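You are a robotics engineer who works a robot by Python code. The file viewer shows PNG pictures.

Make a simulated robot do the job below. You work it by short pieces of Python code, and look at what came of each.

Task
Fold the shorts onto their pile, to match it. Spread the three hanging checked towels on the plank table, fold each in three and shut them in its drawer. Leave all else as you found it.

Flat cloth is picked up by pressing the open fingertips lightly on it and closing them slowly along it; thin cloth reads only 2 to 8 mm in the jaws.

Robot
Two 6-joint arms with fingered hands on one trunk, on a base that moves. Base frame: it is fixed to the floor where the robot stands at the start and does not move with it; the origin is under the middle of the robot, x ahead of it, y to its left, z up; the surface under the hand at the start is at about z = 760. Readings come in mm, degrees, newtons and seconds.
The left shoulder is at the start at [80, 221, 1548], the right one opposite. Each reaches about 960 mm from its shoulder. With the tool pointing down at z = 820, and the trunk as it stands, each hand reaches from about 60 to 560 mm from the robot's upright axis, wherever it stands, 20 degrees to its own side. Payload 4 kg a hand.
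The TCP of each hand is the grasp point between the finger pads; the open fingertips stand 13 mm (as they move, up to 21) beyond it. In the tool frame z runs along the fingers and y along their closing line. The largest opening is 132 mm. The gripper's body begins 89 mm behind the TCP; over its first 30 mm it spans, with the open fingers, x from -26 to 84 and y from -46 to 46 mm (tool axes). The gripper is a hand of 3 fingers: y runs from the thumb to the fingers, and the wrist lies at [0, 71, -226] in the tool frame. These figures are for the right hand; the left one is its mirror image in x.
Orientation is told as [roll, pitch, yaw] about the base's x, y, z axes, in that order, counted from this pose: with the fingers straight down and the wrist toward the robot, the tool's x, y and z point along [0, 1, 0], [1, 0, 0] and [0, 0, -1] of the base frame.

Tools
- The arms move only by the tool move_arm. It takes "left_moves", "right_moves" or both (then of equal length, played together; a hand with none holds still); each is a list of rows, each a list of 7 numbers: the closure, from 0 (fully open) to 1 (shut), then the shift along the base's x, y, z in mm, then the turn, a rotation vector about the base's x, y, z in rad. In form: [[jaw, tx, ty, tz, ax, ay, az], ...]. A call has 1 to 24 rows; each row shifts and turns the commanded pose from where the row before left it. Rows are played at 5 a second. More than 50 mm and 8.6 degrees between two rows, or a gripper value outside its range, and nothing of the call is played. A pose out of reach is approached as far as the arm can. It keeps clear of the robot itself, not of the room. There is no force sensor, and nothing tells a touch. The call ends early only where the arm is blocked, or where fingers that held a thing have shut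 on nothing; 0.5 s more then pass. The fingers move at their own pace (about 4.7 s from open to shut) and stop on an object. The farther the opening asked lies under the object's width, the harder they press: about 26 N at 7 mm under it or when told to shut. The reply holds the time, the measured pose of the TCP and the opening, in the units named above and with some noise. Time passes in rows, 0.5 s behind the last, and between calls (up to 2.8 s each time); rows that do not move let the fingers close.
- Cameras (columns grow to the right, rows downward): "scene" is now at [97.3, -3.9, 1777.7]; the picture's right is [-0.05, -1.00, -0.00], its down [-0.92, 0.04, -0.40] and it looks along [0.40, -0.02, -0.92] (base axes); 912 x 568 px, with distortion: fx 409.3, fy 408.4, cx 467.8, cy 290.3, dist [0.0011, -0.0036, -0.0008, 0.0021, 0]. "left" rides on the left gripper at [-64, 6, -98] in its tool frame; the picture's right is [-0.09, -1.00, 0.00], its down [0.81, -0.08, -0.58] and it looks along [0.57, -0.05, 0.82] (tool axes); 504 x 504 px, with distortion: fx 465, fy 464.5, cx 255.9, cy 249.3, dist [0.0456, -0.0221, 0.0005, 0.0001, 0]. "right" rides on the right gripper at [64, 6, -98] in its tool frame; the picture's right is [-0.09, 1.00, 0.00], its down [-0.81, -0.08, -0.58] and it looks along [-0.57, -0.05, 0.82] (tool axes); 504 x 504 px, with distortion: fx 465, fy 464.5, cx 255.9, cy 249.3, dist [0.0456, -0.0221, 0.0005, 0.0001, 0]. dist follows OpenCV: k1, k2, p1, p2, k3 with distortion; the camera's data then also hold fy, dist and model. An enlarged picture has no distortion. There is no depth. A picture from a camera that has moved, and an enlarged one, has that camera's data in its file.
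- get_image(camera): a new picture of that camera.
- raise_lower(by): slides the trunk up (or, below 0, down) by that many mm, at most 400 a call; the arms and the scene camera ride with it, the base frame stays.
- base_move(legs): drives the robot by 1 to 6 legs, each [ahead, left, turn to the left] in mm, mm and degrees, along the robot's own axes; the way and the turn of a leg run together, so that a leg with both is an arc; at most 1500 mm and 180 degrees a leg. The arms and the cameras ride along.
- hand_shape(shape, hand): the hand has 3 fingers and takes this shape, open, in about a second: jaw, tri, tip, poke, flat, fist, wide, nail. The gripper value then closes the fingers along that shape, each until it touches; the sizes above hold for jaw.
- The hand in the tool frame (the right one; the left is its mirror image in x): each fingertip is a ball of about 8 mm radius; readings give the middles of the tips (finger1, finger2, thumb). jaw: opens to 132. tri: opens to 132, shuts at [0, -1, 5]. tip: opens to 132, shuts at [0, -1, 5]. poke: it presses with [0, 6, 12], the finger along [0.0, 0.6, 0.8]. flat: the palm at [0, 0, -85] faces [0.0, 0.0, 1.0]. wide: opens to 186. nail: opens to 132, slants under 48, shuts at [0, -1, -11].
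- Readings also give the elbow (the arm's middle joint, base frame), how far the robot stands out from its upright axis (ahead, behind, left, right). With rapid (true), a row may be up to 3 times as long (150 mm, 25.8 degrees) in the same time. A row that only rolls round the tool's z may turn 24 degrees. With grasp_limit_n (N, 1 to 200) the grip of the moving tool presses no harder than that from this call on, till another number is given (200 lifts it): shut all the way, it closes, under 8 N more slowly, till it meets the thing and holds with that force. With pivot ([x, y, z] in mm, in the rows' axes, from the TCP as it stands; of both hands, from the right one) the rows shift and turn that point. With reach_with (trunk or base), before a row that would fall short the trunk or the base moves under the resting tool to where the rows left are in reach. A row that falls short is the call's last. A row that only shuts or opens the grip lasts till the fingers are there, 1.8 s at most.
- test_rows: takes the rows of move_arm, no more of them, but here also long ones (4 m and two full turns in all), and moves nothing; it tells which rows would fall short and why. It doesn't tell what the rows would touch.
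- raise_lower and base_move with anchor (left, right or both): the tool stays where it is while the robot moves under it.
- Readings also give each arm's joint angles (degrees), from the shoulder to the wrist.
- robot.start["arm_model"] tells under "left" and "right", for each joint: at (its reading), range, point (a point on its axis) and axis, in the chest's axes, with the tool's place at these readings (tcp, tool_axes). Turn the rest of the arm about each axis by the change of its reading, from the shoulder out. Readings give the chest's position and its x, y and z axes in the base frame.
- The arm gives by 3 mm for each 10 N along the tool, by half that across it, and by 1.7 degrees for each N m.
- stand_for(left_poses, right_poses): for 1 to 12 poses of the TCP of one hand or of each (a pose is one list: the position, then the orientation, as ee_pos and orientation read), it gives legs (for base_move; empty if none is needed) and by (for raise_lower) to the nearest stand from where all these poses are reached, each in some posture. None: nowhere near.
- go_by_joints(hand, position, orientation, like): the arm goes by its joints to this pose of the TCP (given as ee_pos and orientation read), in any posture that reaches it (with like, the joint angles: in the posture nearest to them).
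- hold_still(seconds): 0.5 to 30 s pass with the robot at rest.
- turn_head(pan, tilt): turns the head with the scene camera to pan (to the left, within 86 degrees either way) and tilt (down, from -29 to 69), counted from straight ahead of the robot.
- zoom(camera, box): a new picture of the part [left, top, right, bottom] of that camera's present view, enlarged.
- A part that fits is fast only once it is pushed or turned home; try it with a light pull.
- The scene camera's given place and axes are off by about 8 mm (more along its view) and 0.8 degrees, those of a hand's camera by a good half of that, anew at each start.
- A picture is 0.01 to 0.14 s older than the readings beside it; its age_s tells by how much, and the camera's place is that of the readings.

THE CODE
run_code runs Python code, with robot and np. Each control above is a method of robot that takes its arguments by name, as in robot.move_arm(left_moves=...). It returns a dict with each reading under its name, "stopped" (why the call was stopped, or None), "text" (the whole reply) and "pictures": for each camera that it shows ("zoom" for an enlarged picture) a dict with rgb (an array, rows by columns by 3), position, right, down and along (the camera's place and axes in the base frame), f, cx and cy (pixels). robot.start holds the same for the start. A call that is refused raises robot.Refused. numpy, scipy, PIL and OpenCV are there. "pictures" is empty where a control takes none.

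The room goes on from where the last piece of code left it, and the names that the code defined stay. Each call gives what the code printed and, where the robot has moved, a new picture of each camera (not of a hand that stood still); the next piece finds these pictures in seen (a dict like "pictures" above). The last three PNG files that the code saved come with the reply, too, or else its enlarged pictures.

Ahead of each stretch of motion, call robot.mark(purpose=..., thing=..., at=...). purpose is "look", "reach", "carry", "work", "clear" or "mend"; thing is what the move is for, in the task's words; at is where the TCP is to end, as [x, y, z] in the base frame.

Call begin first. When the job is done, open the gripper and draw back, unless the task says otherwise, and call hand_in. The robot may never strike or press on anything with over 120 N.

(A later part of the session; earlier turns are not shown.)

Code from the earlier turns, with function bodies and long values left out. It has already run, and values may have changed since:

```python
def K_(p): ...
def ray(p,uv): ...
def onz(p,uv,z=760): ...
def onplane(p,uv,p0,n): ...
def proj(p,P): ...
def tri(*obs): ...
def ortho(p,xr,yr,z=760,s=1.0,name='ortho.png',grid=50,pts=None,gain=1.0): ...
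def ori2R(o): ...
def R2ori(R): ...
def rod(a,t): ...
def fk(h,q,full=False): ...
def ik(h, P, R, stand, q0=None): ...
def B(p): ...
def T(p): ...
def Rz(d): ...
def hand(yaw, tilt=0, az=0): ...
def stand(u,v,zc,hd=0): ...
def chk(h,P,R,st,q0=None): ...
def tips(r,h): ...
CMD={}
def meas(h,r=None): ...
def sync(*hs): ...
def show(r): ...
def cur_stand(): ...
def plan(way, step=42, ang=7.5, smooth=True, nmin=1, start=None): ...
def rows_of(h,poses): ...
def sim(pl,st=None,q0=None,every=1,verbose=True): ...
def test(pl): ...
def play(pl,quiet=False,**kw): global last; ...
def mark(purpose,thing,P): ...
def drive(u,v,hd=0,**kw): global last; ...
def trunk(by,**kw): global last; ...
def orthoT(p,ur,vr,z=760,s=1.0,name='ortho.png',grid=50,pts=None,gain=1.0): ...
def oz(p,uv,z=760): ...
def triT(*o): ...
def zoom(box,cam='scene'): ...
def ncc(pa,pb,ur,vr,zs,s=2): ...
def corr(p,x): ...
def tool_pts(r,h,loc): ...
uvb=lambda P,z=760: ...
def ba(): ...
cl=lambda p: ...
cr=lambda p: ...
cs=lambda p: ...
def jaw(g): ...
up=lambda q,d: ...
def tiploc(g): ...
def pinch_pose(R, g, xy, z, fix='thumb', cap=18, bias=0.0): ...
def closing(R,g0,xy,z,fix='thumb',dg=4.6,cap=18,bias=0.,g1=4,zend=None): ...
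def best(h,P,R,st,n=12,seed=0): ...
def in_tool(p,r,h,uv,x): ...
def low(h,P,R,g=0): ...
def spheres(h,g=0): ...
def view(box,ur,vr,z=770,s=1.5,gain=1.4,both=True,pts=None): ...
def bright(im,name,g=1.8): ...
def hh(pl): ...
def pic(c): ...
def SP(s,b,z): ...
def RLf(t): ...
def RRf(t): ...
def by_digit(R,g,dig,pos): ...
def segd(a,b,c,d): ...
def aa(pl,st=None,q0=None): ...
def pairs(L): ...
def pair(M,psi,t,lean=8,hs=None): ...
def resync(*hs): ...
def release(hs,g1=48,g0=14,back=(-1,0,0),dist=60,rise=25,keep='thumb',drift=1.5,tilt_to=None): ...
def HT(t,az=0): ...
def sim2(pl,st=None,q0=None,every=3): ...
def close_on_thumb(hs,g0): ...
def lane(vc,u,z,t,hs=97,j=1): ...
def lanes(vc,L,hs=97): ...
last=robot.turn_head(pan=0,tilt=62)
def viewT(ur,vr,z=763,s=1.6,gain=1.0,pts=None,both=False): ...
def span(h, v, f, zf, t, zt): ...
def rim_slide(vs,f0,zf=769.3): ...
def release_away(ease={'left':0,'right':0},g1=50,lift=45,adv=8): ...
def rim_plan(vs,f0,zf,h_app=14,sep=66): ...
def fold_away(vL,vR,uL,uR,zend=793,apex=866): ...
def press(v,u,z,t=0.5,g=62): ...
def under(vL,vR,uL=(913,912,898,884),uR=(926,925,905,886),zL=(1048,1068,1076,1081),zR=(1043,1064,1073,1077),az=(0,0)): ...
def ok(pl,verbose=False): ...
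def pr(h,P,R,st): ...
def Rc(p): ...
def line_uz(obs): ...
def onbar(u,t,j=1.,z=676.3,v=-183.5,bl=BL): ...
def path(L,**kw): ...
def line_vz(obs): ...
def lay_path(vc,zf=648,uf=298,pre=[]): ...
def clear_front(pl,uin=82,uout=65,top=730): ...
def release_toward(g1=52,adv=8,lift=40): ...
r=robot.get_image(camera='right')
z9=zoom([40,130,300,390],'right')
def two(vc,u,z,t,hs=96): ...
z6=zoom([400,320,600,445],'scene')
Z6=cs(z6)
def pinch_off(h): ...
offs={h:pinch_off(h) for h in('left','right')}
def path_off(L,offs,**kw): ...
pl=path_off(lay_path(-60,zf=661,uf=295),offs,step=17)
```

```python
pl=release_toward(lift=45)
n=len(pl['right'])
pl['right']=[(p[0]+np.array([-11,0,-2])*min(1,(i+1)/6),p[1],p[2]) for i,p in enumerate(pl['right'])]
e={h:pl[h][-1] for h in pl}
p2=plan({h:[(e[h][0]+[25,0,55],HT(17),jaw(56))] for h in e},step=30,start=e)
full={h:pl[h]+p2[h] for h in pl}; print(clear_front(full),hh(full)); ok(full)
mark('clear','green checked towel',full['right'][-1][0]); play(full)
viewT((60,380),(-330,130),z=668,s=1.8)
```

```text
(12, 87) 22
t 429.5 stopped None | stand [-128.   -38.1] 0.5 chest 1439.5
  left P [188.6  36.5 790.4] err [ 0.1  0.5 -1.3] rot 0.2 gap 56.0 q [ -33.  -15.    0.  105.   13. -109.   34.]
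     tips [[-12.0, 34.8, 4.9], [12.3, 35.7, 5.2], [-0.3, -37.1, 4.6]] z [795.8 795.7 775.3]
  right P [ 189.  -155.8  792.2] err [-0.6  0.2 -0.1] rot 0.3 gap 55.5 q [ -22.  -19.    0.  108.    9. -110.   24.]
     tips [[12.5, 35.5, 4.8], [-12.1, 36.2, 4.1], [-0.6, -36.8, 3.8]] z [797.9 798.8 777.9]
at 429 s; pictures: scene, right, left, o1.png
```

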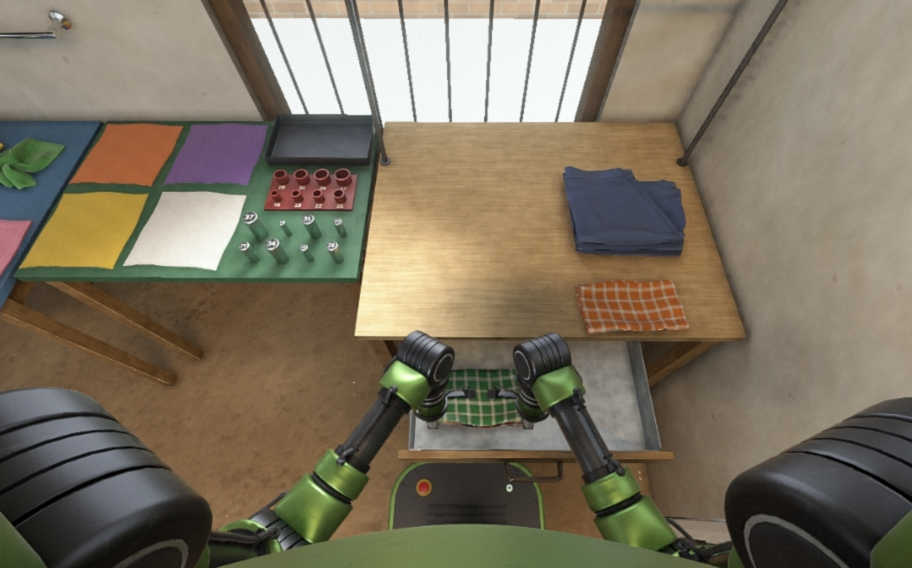

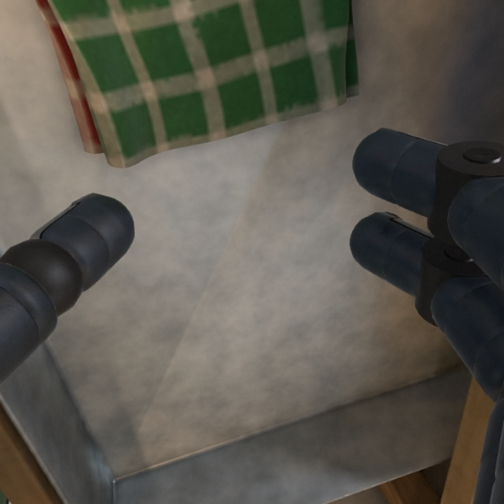

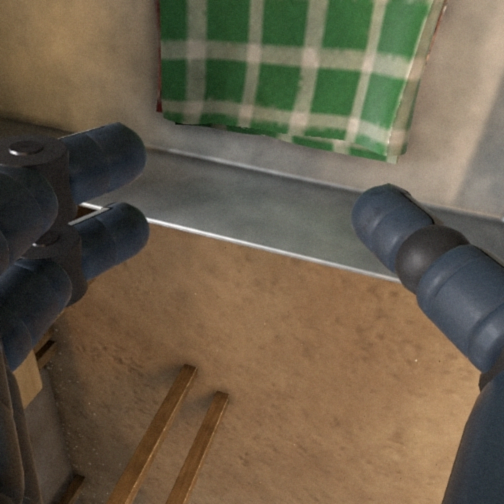

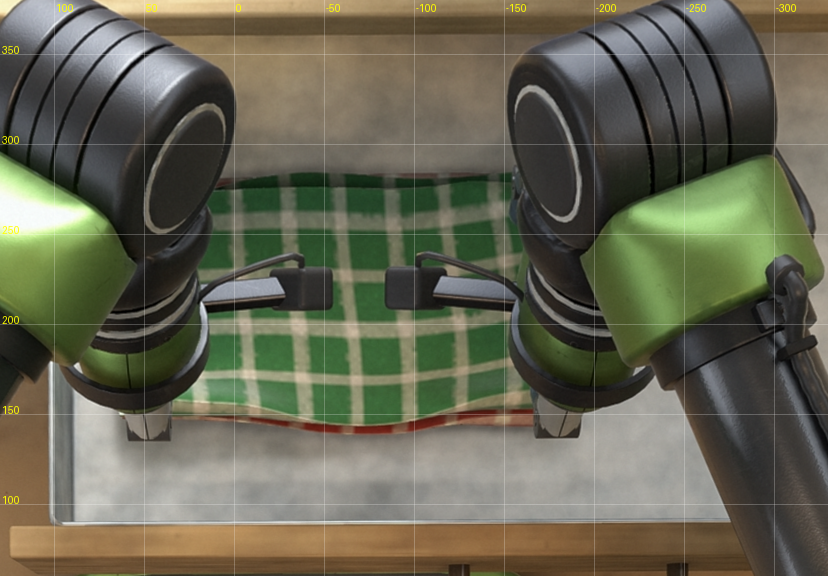

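```python
st=stand(-128,-268,1439.5)
app,sl=rim_plan({'left':-344,'right':-536},397,768.3,h_app=23,sep=72)
q=sim2(app,st); sim2(sl,st,q)
L=[two(*x) for x in [(-440,312,805,58),(-430,272,838,62),(-370,255,842,60)]+lay_path(-318)]
for h in('left','right'):
    print(h,[np.round(chk(h,np.array(l[h][0],float),l[h][1],st,q[h])[2][1]) for l in L])
mark('reach','orange checked towel',app['right'][1][0])
drive(-128,-268)
viewT((300,560),(-640,-200),z=770,s=1.8)
```

```text
left n 2 err 0.0 jump 6 qmin [ -35.   23.   53.   14. -103.   35.] qmax [-35.  24.  59.  15. -98.  36.] end [-35.  24.  53.  14. -98.  35.] elb [ 102. -155. 1113.] wr [ 367. -343. 1000.]
right n 2 err 0.0 jump 5 qmin [   6.    6.   77.   -3. -113.   -7.] qmax [   6.    7.   82.   -3. -109.   -7.] end [   6.    7.   77.   -3. -109.   -7.] elb [  32. -497. 1073.] wr [ 367. -535. 1000.]
left n 15 err 0.0 jump 4 qmin [-49.   4.  57.  -4. -96.  36.] qmax [-36.  21.  79.  13. -77.  49.] end [-49.   4.  79.  -4. -79.  49.] elb [ -11.  -92. 1068.] wr [ 210. -343.  985.]
right n 15 err 0.0 jump 6 qmin [   7.  -16.   80.   -3. -107.  -10.] qmax [ 10.   5.  98.   1. -75.  -7.] end [ 10. -16.  98.   1. -77. -10.] elb [-118. -476. 1069.] wr [ 210. -535.  985.]
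left [np.float64(-68.0), np.float64(-34.0), np.float64(15.0), np.float64(-10.0), np.float64(-19.0), np.float64(-19.0), np.float64(-26.0), np.float64(-39.0), np.float64(-54.0)]
right [np.float64(-462.0), np.float64(-448.0), np.float64(-518.0), np.float64(-523.0), np.float64(-517.0), np.float64(-517.0), np.float64(-513.0), np.float64(-504.0), np.float64(-495.0)]
t 431.8 stopped None | stand [-129.8 -260.8] -0.0 chest 1439.5
  left P [ 188.2 -194.9  790.8] err [0. 0. 0.] rot 0.0 gap 56.0 q [ -33.  -15.    0.  105.   13. -109.   34.]
     tips [[-12.0, 34.8, 4.9], [12.3, 35.7, 5.2], [-0.3, -37.1, 4.6]] z [796.2 796.2 775.6]
  right P [ 187.3 -387.1  792.1] err [0. 0. 0.] rot 0.0 gap 55.5 q [ -22.  -19.    0.  108.    9. -110.   24.]
     tips [[12.5, 35.5, 4.8], [-12.1, 36.2, 4.1], [-0.6, -36.8, 3.8]] z [797.9 798.7 777.7]
at 432 s; pictures: scene, right, left, o1.png
```

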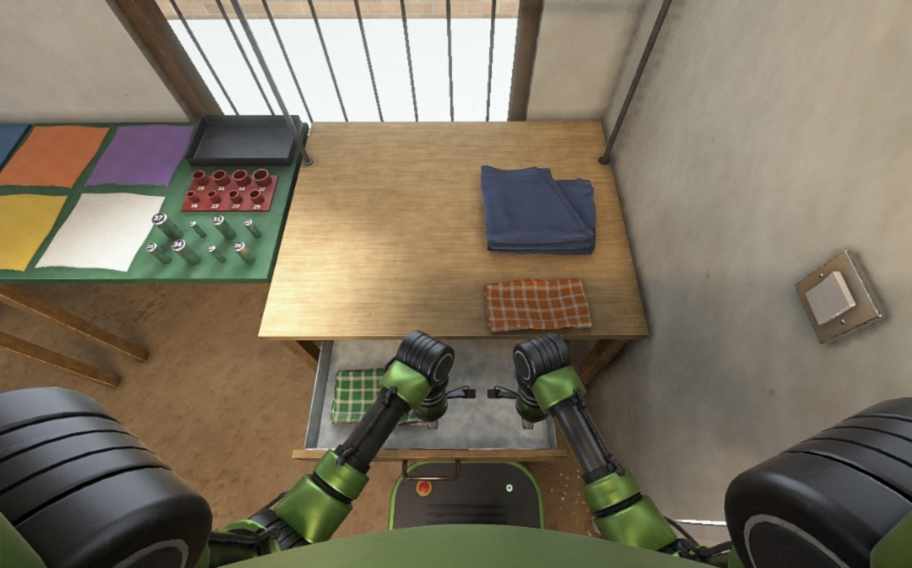

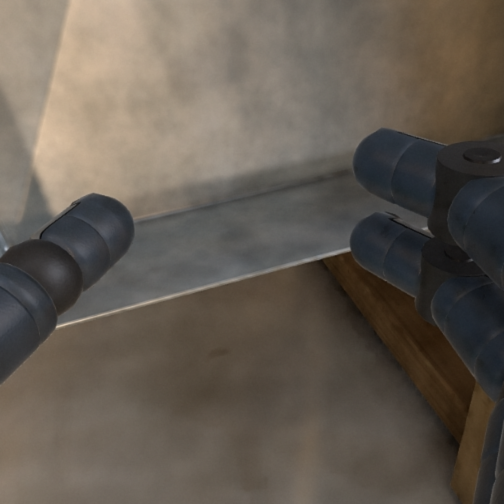

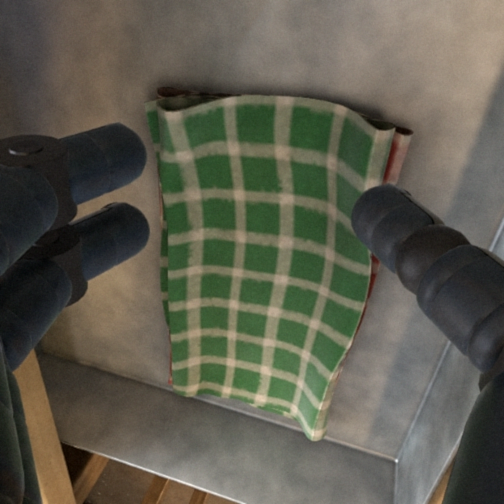

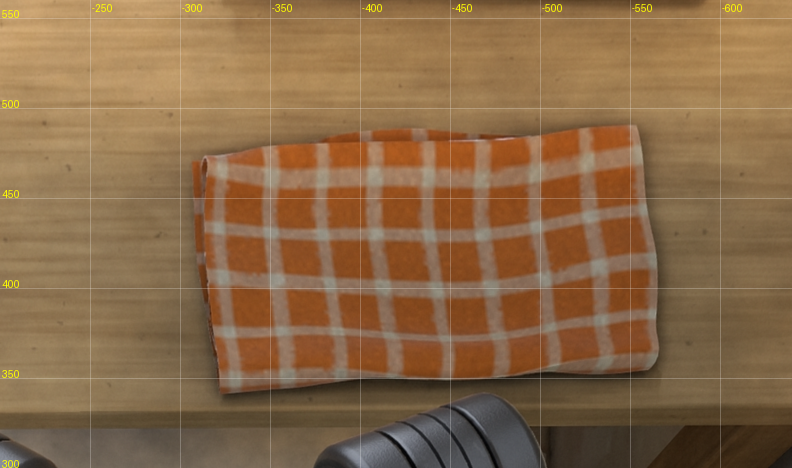

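```python
app,sl=rim_plan({'left':-344,'right':-536},396,768.3,h_app=23,sep=72)
W={}
for h in app:
    P0=CMD[h][0]; v=app[h][0][0][1]
    W[h]=[((255,P0[1]+(v-P0[1])*.62,808),HT(19),jaw(56)),((328,v+5,808),HT(18),jaw(57)),app[h][0]]
pa=plan(W,step=34); print(len(pa['left']),hh(pa),clear_front(pa)); ok(pa); play(pa)
```

```text
8 22 (94, 9)
t 434.8 stopped None | stand [-129.8 -260.6] -0.0 chest 1439.5
  left P [ 357.4 -342.6  787.4] err [-1.   1.4  0.7] rot 0.1 gap 59.7 q [ -36.   22.    0.   60.   15. -103.   37.]
     tips [[-11.9, 37.5, 5.1], [11.8, 38.7, 5.1], [1.0, -39.3, 3.3]] z [792.2 792.5 774. ]
  right P [ 357.1 -534.6  787.3] err [-1.3  1.4  0.6] rot 0.2 gap 58.7 q [   7.    6.    0.   83.   -3. -114.   -8.]
     tips [[12.0, 38.2, 5.5], [-11.4, 37.0, 4.8], [0.2, -37.5, 3.9]] z [791.8 792.2 773.9]
at 435 s; pictures: scene, right, left
```

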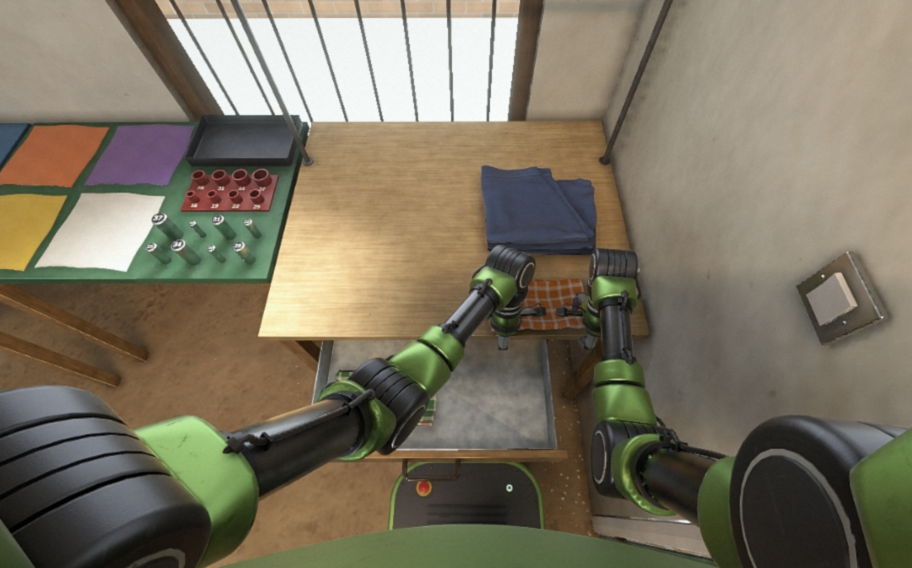

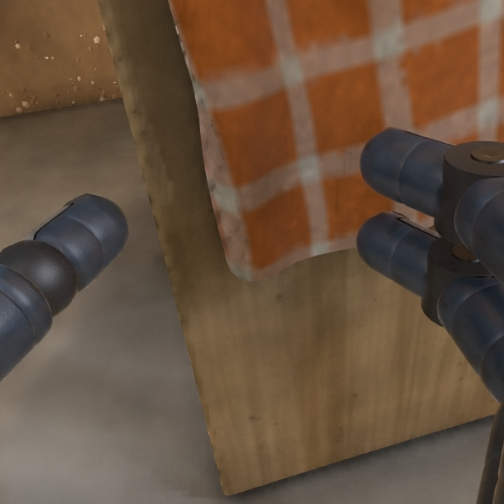

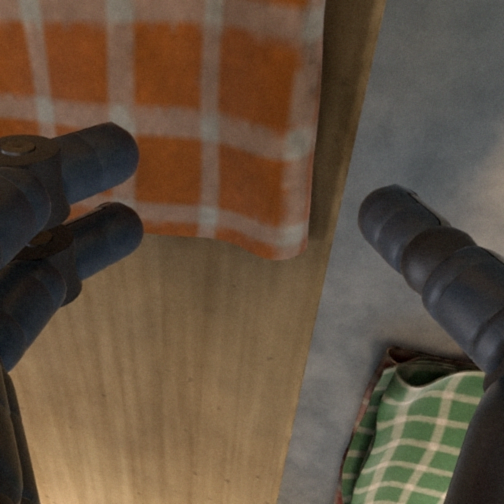

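```python
print(oz(cl(seen['left']),(328,260),759).round(1),oz(cr(seen['right']),(168,255),759).round(1))
resync()
down={h:[up(app[h][1],12),up(app[h][1],4),app[h][1]] for h in app}; ok(down); play(down,quiet=True)
errs=[meas(h)[0][2]-CMD[h][0][2] for h in app]; print(errs)
assert min(errs)>0.7
ok(sl); mark('work','orange checked towel',sl['right'][-1][0]); play(sl)
viewT((260,520),(-640,-220),z=770,s=1.8)
```

```text
[ 335.8 -312.8  759. ] [ 336.2 -558.4  759. ]
[np.float64(2.0490010568651087), np.float64(2.0490010568651087)]
t 439.6 stopped None | stand [-129.8 -260.6] -0.0 chest 1439.6
  left P [ 322.7 -343.4  774.9] err [ 0.   0.6 -0.5] rot 0.1 gap 0.0 q [-49.   4.   0.  78.  -4. -79.  50.]
     tips [[-12.1, 6.7, 6.6], [12.0, 6.3, 7.4], [-0.1, -8.5, 6.4]] z [775.  774.1 764.4]
  right P [ 323.2 -535.7  775.5] err [0.5 0.3 0.1] rot 0.1 gap 0.0 q [ 11. -16.   0.  98.   1. -77. -12.]
     tips [[11.8, 7.9, 6.9], [-12.5, 9.1, 7.3], [0.7, -6.7, 4.9]] z [776.2 776.8 767.3]
at 440 s; pictures: scene, right, left, o1.png
```

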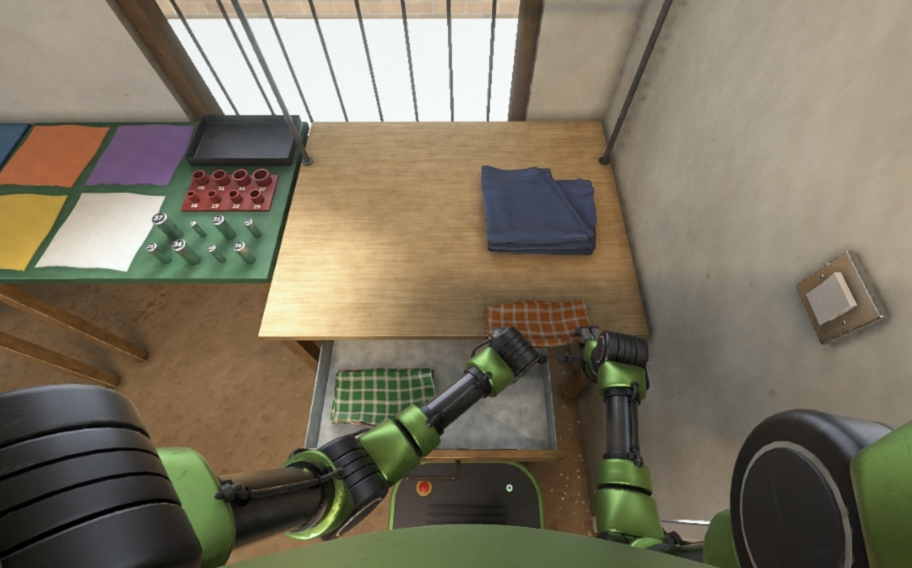

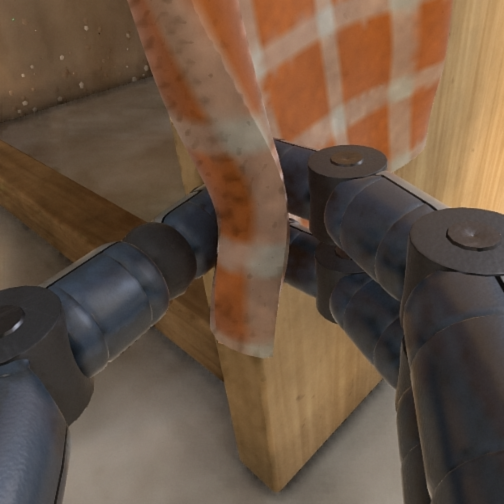

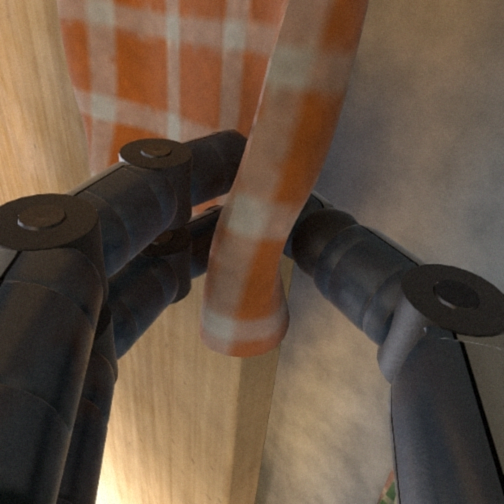

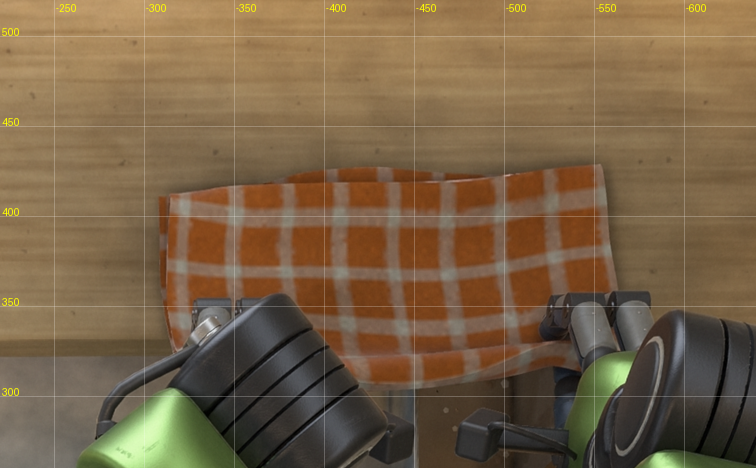

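```python
def path_sk(L,sk,**kw):
    ws=[two(*x) for x in L]; out={}
    for h,s in(('left',1),('right',-1)):
        out[h]=[(np.array(w[h][0],float)+s*np.array([du,0,-dz]),w[h][1],w[h][2]) for w,(du,dz) in zip(ws,sk)]
    return plan(out,**kw)
pl=path_sk([(-440,312,807,58),(-434,272,843,62),(-380,255,848,60),(-325,268,822,55)],[(0,0),(0,3),(0,6),(0,6)],step=24); ok(pl); print(len(pl['left']),hh(pl))
mark('carry','orange checked towel',(196,-421,679)); play(pl)
z6=zoom([400,320,600,445],'scene')
```

```text
Traceback (most recent call last):
  File "code180", line 7, in <module>
    pl=path_sk([(-440,312,807,58),(-434,272,843,62),(-380,255,848,60),(-325,268,822,55)],[(0,0),(0,3),(0,6),(0,6)],step=24); ok(pl); print(len(pl['left']),hh(pl))
                                                                                                                             ~~^^^^
  File "code129", line 6, in ok
    if not t.startswith('every row'): raise RuntimeError(t)
                                      ^^^^^^^^^^^^^^^^^^^^^
RuntimeError: right hand would fall short: row 3, 4, 5 (row 3: the arm would meet the robot's body; short by 6.0 mm and 0.0 degrees; another posture of the arm reaches the last pose; with reach_with the robot looks for a place from which the rows are in reach)
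left fingertips at the last pose, as now bent (base frame): [[304.0, -206.0, 817.0], [302.0, -182.0, 818.0], [295.0, -195.0, 808.0]]
right fingertips at the last pose, as now bent (base frame): [[326.0, -373.0, 830.0], [329.0, -397.0, 831.0], [317.0, -386.0, 820.0]]
at 440 s; pictures: scene
```

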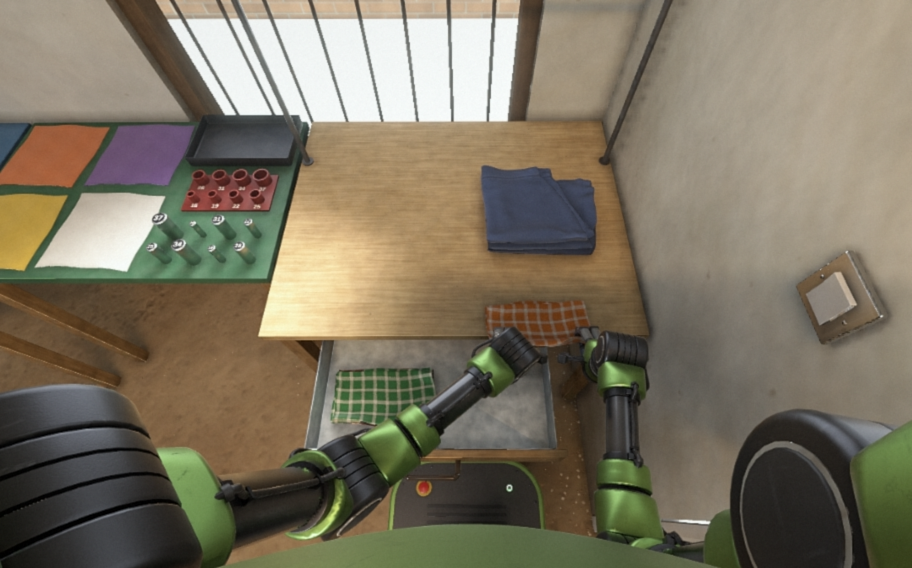

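```python
pl=path_sk([(-436,316,807,54),(-405,292,843,54),(-360,277,847,54),(-325,276,822,53)],[(0,0),(0,3),(0,6),(0,6)],step=24); ok(pl); print(len(pl['left']),hh(pl))
mark('carry','orange checked towel',(196,-421,679)); play(pl)
z6=zoom([400,320,600,445],'scene')
```

```text
8 22
t 442.1 stopped None | stand [-129.8 -260.6] -0.0 chest 1439.6
  left P [ 274.8 -229.   816.7] err [-1.2 -0.   0.7] rot 0.3 gap 0.0 q [-45. -18.   0. 104.  -9. -77.  46.]
     tips [[-12.1, 7.4, 6.2], [11.7, 6.7, 6.7], [0.2, -5.4, 5.2]] z [818.9 817.9 809.3]
  right P [ 275.3 -420.   827.9] err [-0.7  1.  -0.1] rot 0.2 gap 0.0 q [-19. -28.   0. 112.  -4. -72.  20.]
     tips [[11.8, 7.9, 6.9], [-12.5, 9.1, 7.3], [-0.6, -5.7, 5.6]] z [830.1 830.7 820. ]
at 442 s; pictures: scene, right, left, 591_zoom.png
```

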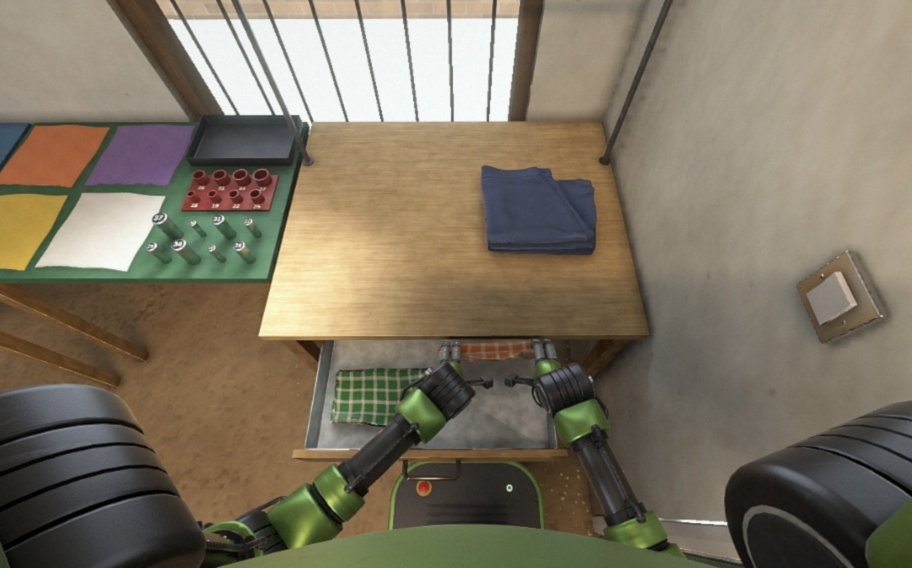

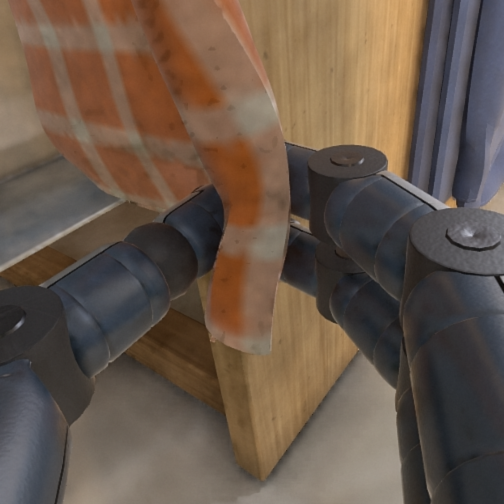

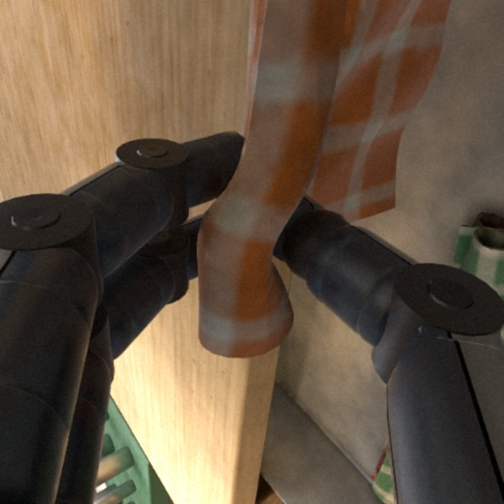

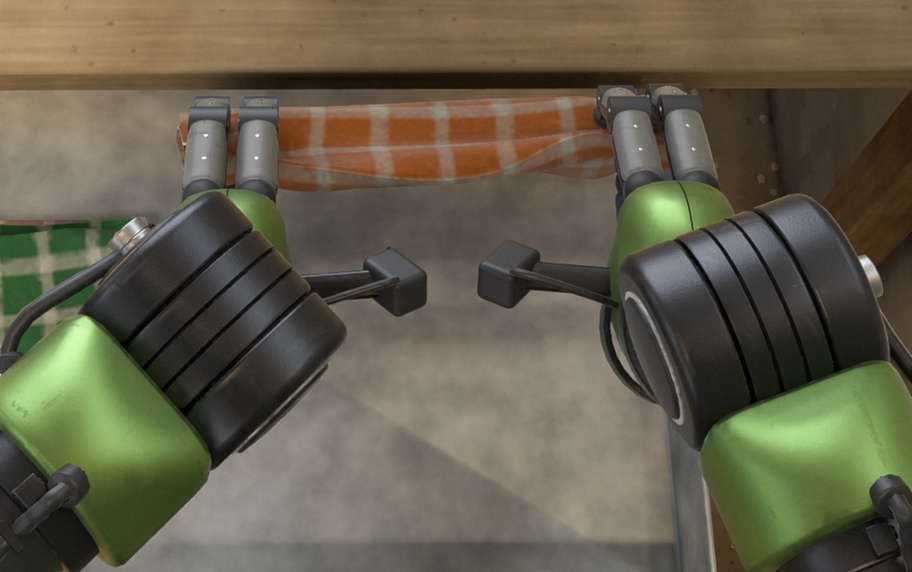

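```python
Z6=cs(z6)
print('wall floor',oz(Z6,(673,520),648.5).round(1),'wall top',oz(Z6,(711,520),722).round(1))
print('hanging corners',oz(cl(seen['left']),(396,207),724).round(1))
S=cs(seen['scene']); print('stack right',oz(S,(435,370),665).round(1))
pl=path_sk(lay_path(-325,zf=648,uf=300),[(0,6),(0,6),(2,5),(4,3),(5,1),(6,0)],step=17); print(len(pl['left']),hh(pl),clear_front(pl)); ok(pl)
play(pl)
viewT((60,380),(-500,-40),z=655,s=1.8)
```

```text
wall floor [ 127.  -458.4  648.5] wall top [ 115.9 -463.1  722. ]
hanging corners [ 289.8 -197.7  724. ]
stack right [ 279.7 -182.7  665. ]
13 23 (57, 23)
t 446.8 stopped None | stand [-129.8 -260.6] -0.0 chest 1439.6
  left P [ 210.3 -229.   679.2] err [-0.7 -0.   0.2] rot 0.4 gap 0.0 q [-34.  -2.   0.  73.  15. -94.  32.]
     tips [[-12.1, 7.4, 6.2], [11.7, 6.7, 6.7], [0.2, -5.4, 5.2]] z [674.8 674.  673. ]
  right P [ 199.7 -419.8  679.2] err [0.7 1.2 0.2] rot 0.3 gap 0.0 q [-13. -11.   0.  82.   6. -98.  12.]
     tips [[11.8, 7.9, 6.9], [-12.2, 8.6, 5.8], [0.0, -6.0, 4.8]] z [674.2 675.3 673.2]
at 447 s; pictures: scene, right, left, o1.png
```

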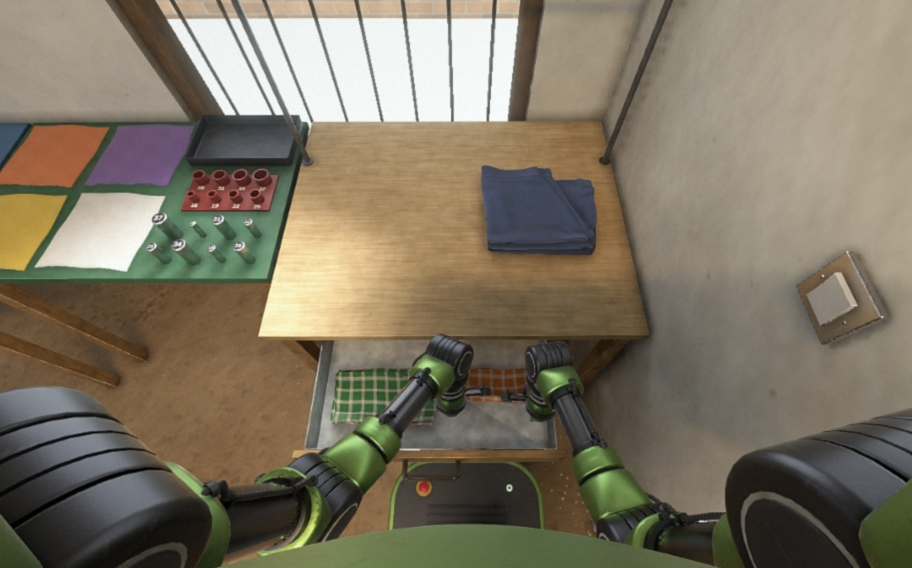

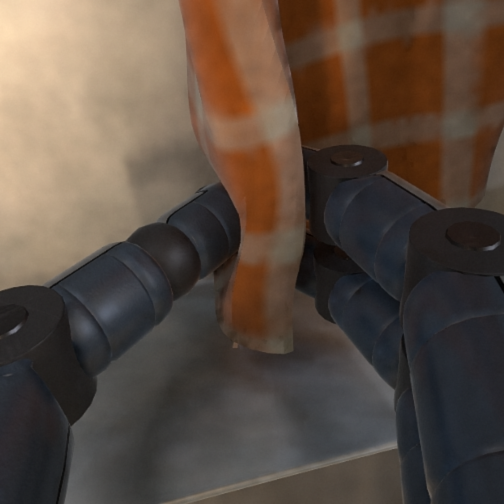

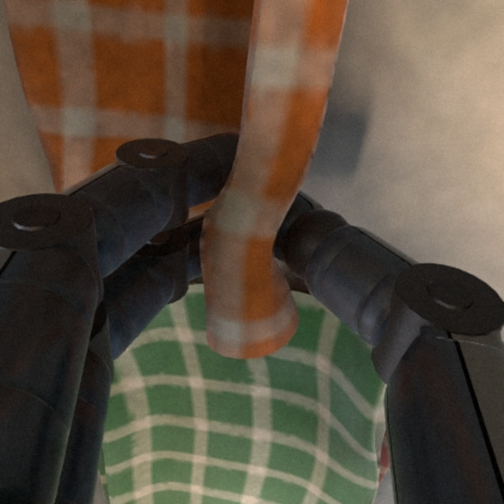

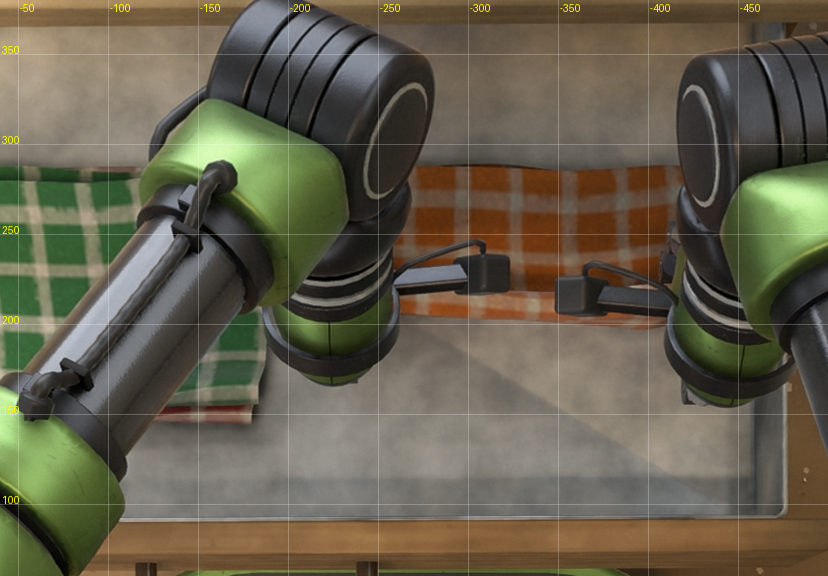

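```python
pl=release_toward(lift=45)
e={h:pl[h][-1] for h in pl}
p2=plan({'left':[(e['left'][0]+[-8,8,65],HT(17),jaw(45))],'right':[(e['right'][0]+[20,0,70],HT(20),jaw(52))]},step=30,start=e)
full={h:pl[h]+p2[h] for h in pl}; print(clear_front(full),hh(full)); ok(full)
mark('clear','orange checked towel',full['right'][-1][0]); play(full)
viewT((60,380),(-500,-40),z=655,s=1.8)
```

```text
(13, 85) 23
t 451.3 stopped None | stand [-129.8 -260.6] -0.0 chest 1439.5
  left P [ 168.3 -221.2  789. ] err [-0.1 -0.2 -0.1] rot 0.3 gap 45.4 q [ -40.  -15.    0.  104.   15. -107.   42.]
     tips [[-11.9, 31.1, 4.6], [11.1, 30.8, 5.2], [-0.3, -31.3, 3.5]] z [793.7 793.  776.6]
  right P [ 184.6 -420.6  793.7] err [ 0.2  0.4 -0.4] rot 0.2 gap 51.7 q [ -16.  -23.    0.  111.    6. -108.   16.]
     tips [[12.5, 33.7, 5.0], [-12.4, 34.7, 5.7], [0.0, -35.1, 4.4]] z [800.4 800.1 777.7]
at 451 s; pictures: scene, right, left, o1.png
```

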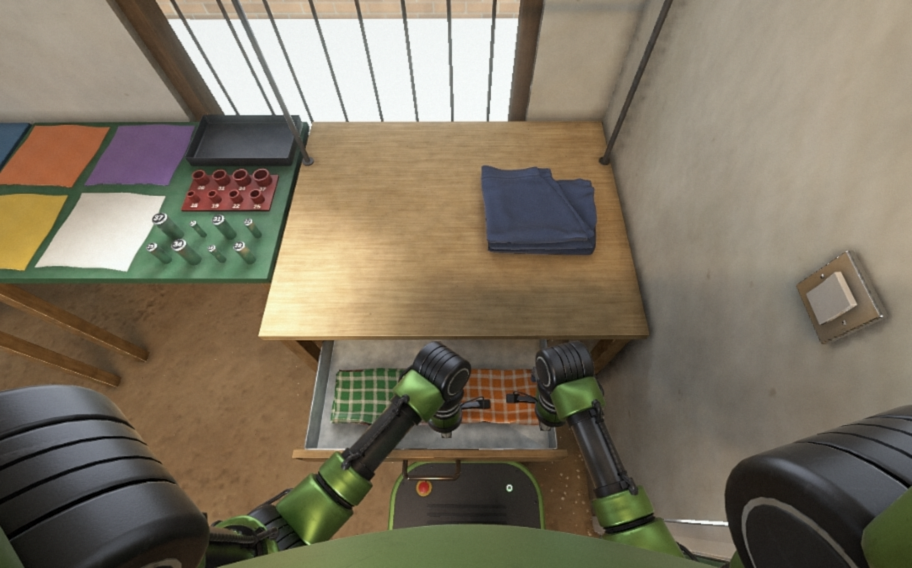

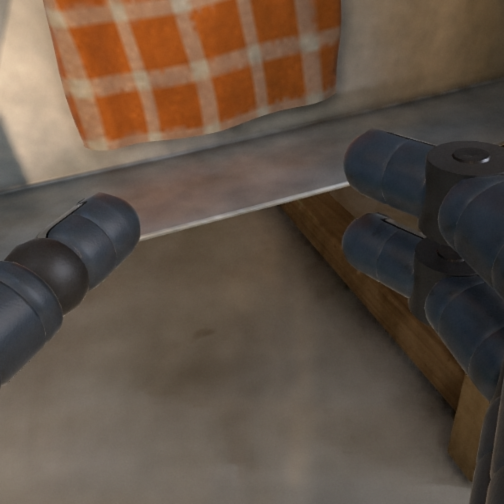

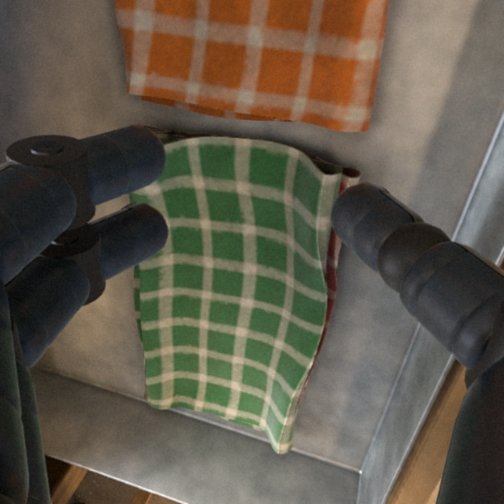

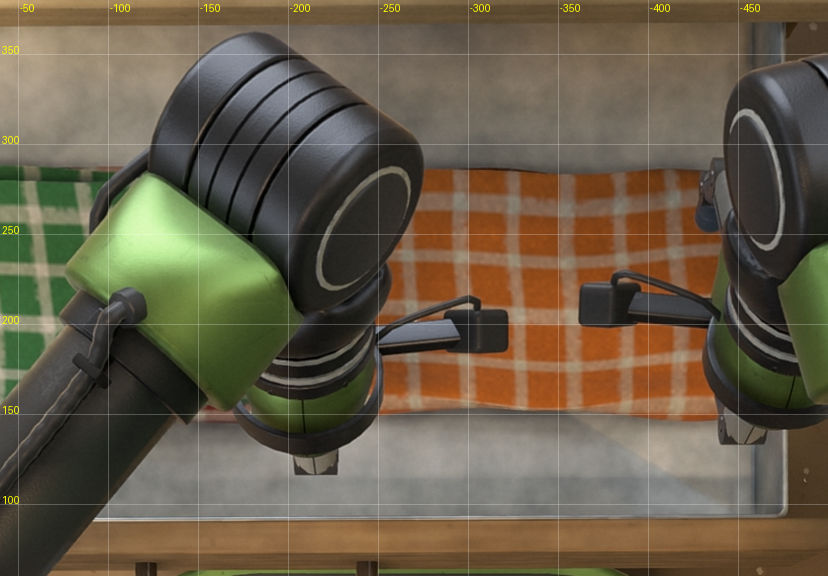

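```python
z11=zoom([280,330,580,490],'scene'); Z11=cs(z11)
def on_front(uf,t,v,z=662,h='left'):
    R=HT(t); c,r=spheres(h,0); w=c@R.T
    m=(w[:,2]+z-r<730)
    ext=max((w[i,0]+(r[i] if w[i,2]+z<=730 else np.sqrt(max(r[i]**2-(w[i,2]+z-730)**2,0)))) for i in np.where(m)[0])
    return (np.array([uf-ext,v,z]),R,1.)
def push_plan(v):
    a=on_front(52,28,v)
    Wl=[((90,(v-221)/2,792),HT(19),jaw(25)),((28,v,755),HT(22),jaw(8)),((a[0][0]-2,v,700),HT(26),1.),a]
    Pr=CMD['right'][0]
    Wr=[((Pr[0]+8,-425,Pr[2]+20),HT(25),jaw(55)),((205,-428,840),HT(30),jaw(60)),((215,-430,865),HT(35),jaw(66)),((220,-430,880),HT(38),jaw(70))]
    pa=plan({'left':Wl,'right':Wr},step=32)
    us=[60,68,80,96,114,134,154,174,194,214,234,254,274,292,307,319,328,335,341]
    pb={'left':[on_front(u,np.interp(u,[60,100,260],[28,32,62]),v) for u in us]}
    return pa,pb
for v in(-85,-282):
    pa,pb=push_plan(v); print(v,len(pa['left']),hh(pa),clear_front({'left':pa['left']})); test(pa); q=sim2(pa); sim2(pb,q0=q)
    print(hh({'left':pb['left'],'right':[pa['right'][-1]]*len(pb['left'])}))
    print(robot.test_rows(left_moves=rows_of('left',(pa['left'][::2]+pb['left'])[:24]))['text'])
```

```text
-85 10 57 (13, 159)
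every row is in reach
left fingertips at the last pose, as now bent (base frame): [[66.0, -89.0, 672.0], [63.0, -66.0, 672.0], [10.0, -84.0, 643.0]]
right fingertips at the last pose, as now bent (base frame): [[298.0, -385.0, 896.0], [301.0, -409.0, 896.0], [245.0, -404.0, 855.0]]
left n 10 err 0.0 jump 8 qmin [ -55.  -44.   93.   11. -106.   35.] qmax [-37. -19. 117.  15. -62.  49.] end [-55. -38.  93.  11. -62.  49.] elb [-169.  128. 1122.] wr [-21. -84. 894.]
right n 10 err 0.0 jump 2 qmin [ -16.  -29.  112.    1. -107.   15.] qmax [-15. -23. 127.   5. -99.  16.] end [-16. -29. 127.   1. -99.  16.] elb [-198. -521. 1094.] wr [ 134. -429. 1101.]
left n 19 err 0.0 jump 5 qmin [-49. -38.  65. -13. -64.  18.] qmax [-12. -11.  93.  10. -31.  44.] end [-12. -11.  65.  -8. -32.  18.] elb [ -87.  -32. 1064.] wr [160. -84. 830.]
241
every row is in reach
left fingertips at the last pose, as now bent (base frame): [[357.0, -54.0, 687.0], [354.0, -31.0, 687.0], [325.0, -46.0, 632.0]]
-282 8 34 (13, 167)
every row is in reach
left fingertips at the last pose, as now bent (base frame): [[90.0, -285.0, 672.0], [87.0, -261.0, 672.0], [33.0, -280.0, 644.0]]
right fingertips at the last pose, as now bent (base frame): [[299.0, -385.0, 897.0], [301.0, -409.0, 897.0], [245.0, -403.0, 855.0]]
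left n 8 err 0.0 jump 9 qmin [ -83.  -20.   80.   13. -105.   48.] qmax [-46. -14. 108.  18. -68.  78.] end [-83. -14.  80.  13. -68.  78.] elb [ -59.   15. 1067.] wr [ -21. -281.  894.]
right n 8 err 0.0 jump 2 qmin [ -16.  -29.  112.    1. -106.   15.] qmax [-15. -24. 127.   5. -99.  16.] end [-16. -29. 127.   1. -99.  16.] elb [-198. -521. 1094.] wr [ 134. -429. 1101.]
left n 19 err 0.0 jump 5 qmin [-81. -14.  46. -27. -69.  67.] qmax [-49.   6.  80.  13. -40.  78.] end [-49.   6.  46. -26. -40.  67.] elb [  -3.  -96. 1070.] wr [ 160. -281.  830.]
86
every row is in reach
left fingertips at the last pose, as now bent (base frame): [[380.0, -250.0, 687.0], [377.0, -226.0, 687.0], [349.0, -242.0, 632.0]]
at 451 s; pictures: scene, 603_zoom.png
```

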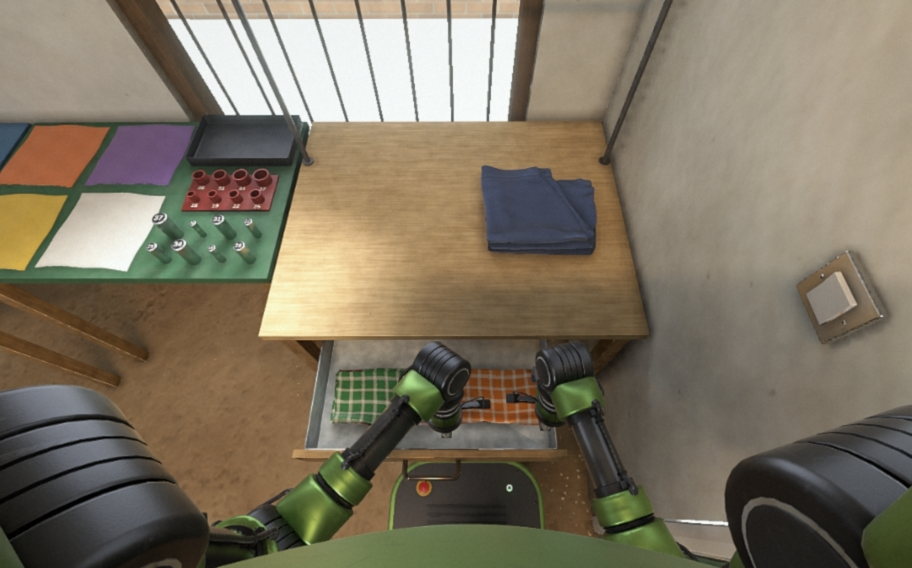

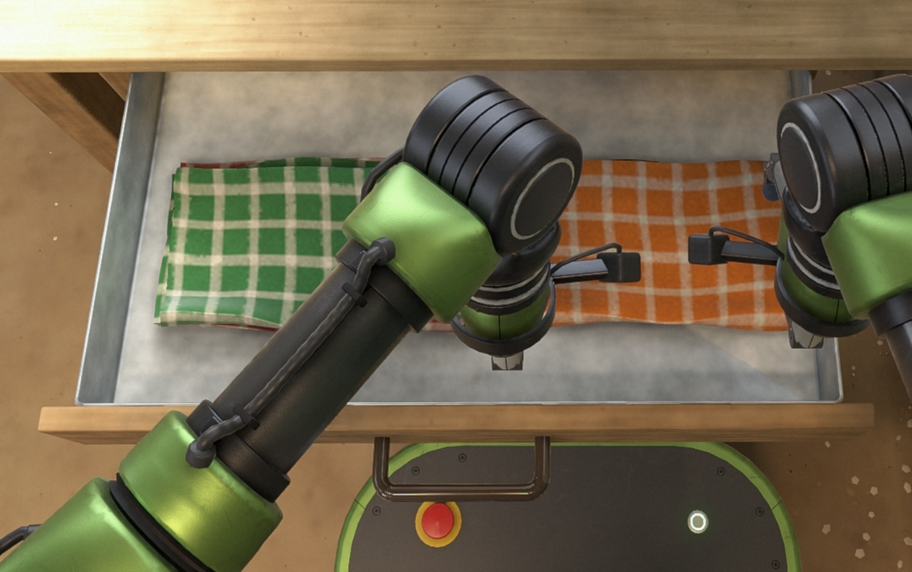

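```python
pa,pb=push_plan(-285); ok(pa)
mark('reach','drawer',pa['left'][-1][0]); play(pa)
z11=zoom([280,330,580,490],'scene'); Z11=cs(z11)
```

```text
t 453.7 stopped None | stand [-129.8 -260.6] -0.0 chest 1439.6
  left P [  24.9 -285.2  661.6] err [-0.8 -0.2 -0.4] rot 0.1 gap 0.0 q [-83. -14.   0.  80.  13. -68.  78.]
     tips [[-12.5, 1.7, 2.8], [12.2, 1.6, 4.1], [0.3, -1.4, 1.4]] z [660.  658.7 659.7]
  right P [ 220.6 -430.   879.9] err [ 0.6  0.  -0.1] rot 0.2 gap 69.0 q [ -16.  -29.    0.  127.    0. -100.   16.]
     tips [[11.7, 42.1, 5.2], [-11.7, 41.3, 6.0], [-0.3, -43.8, 4.5]] z [901.6 900.5 849.5]
at 454 s; pictures: scene, right, left, 611_zoom.png
```

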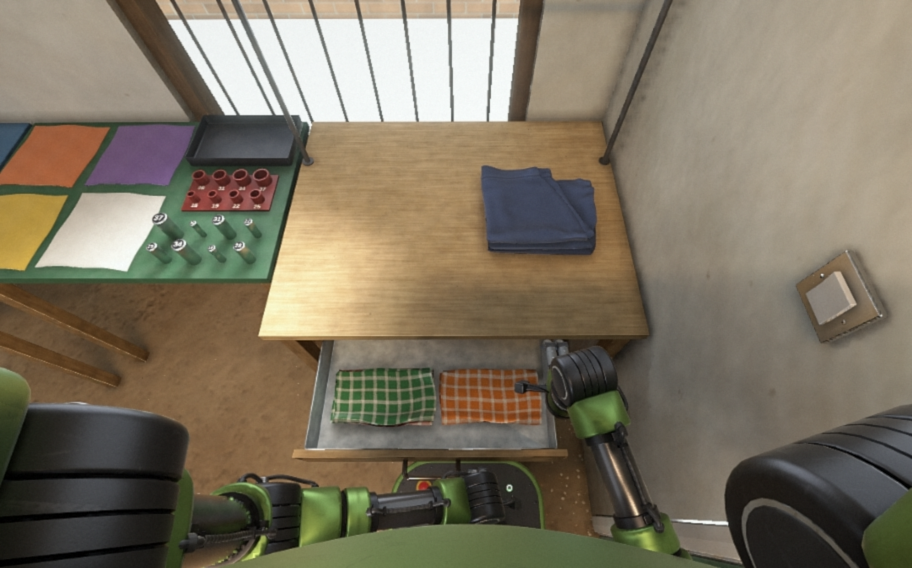

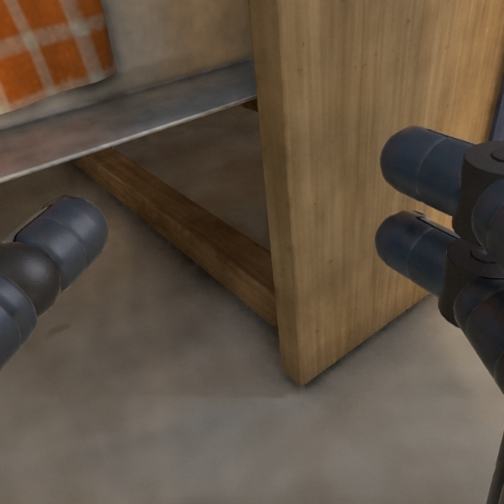

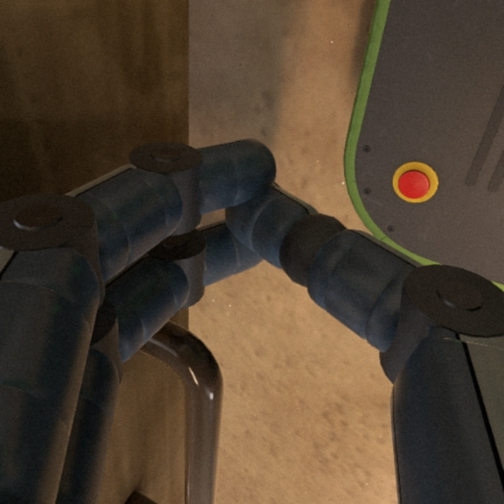

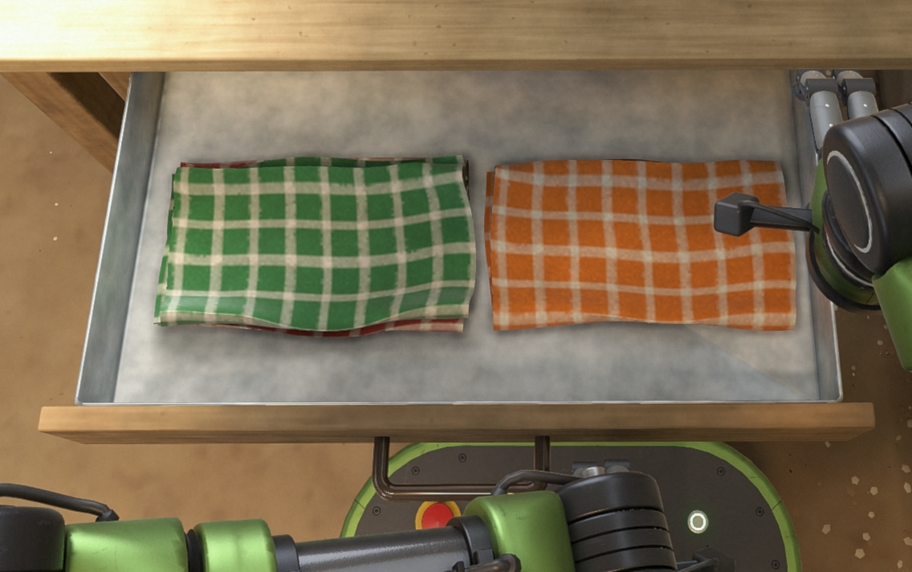

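```python
resync('left'); ok(pb)
mark('work','drawer',on_front(347.3,62,-285)[0]); play(pb)
z12=zoom([380,310,540,410],'scene'); Z12=cs(z12)
```

```text
t 458.1 stopped None | stand [-129.8 -260.6] -0.0 chest 1439.5
  left P [ 323.8 -282.5  660.5] err [-5.   2.5 -1.5] rot 0.7 gap 3.2 q [-49.   5.   0.  47. -25. -41.  67.]
     tips [[-12.3, 0.2, 1.1], [12.8, -0.6, 1.9], [-0.2, -9.1, 1.7]] z [660.1 659.1 651.7]
  right P [ 220.2 -430.1  879.9] err [ 0.2 -0.1 -0.1] rot 0.2 gap 69.0 q [ -16.  -29.    0.  127.    0. -100.   16.]
     tips [[11.7, 42.1, 5.2], [-11.7, 41.3, 6.0], [-0.3, -43.8, 4.5]] z [901.6 900.5 849.5]
at 458 s; pictures: scene, left, 615_zoom.png
```

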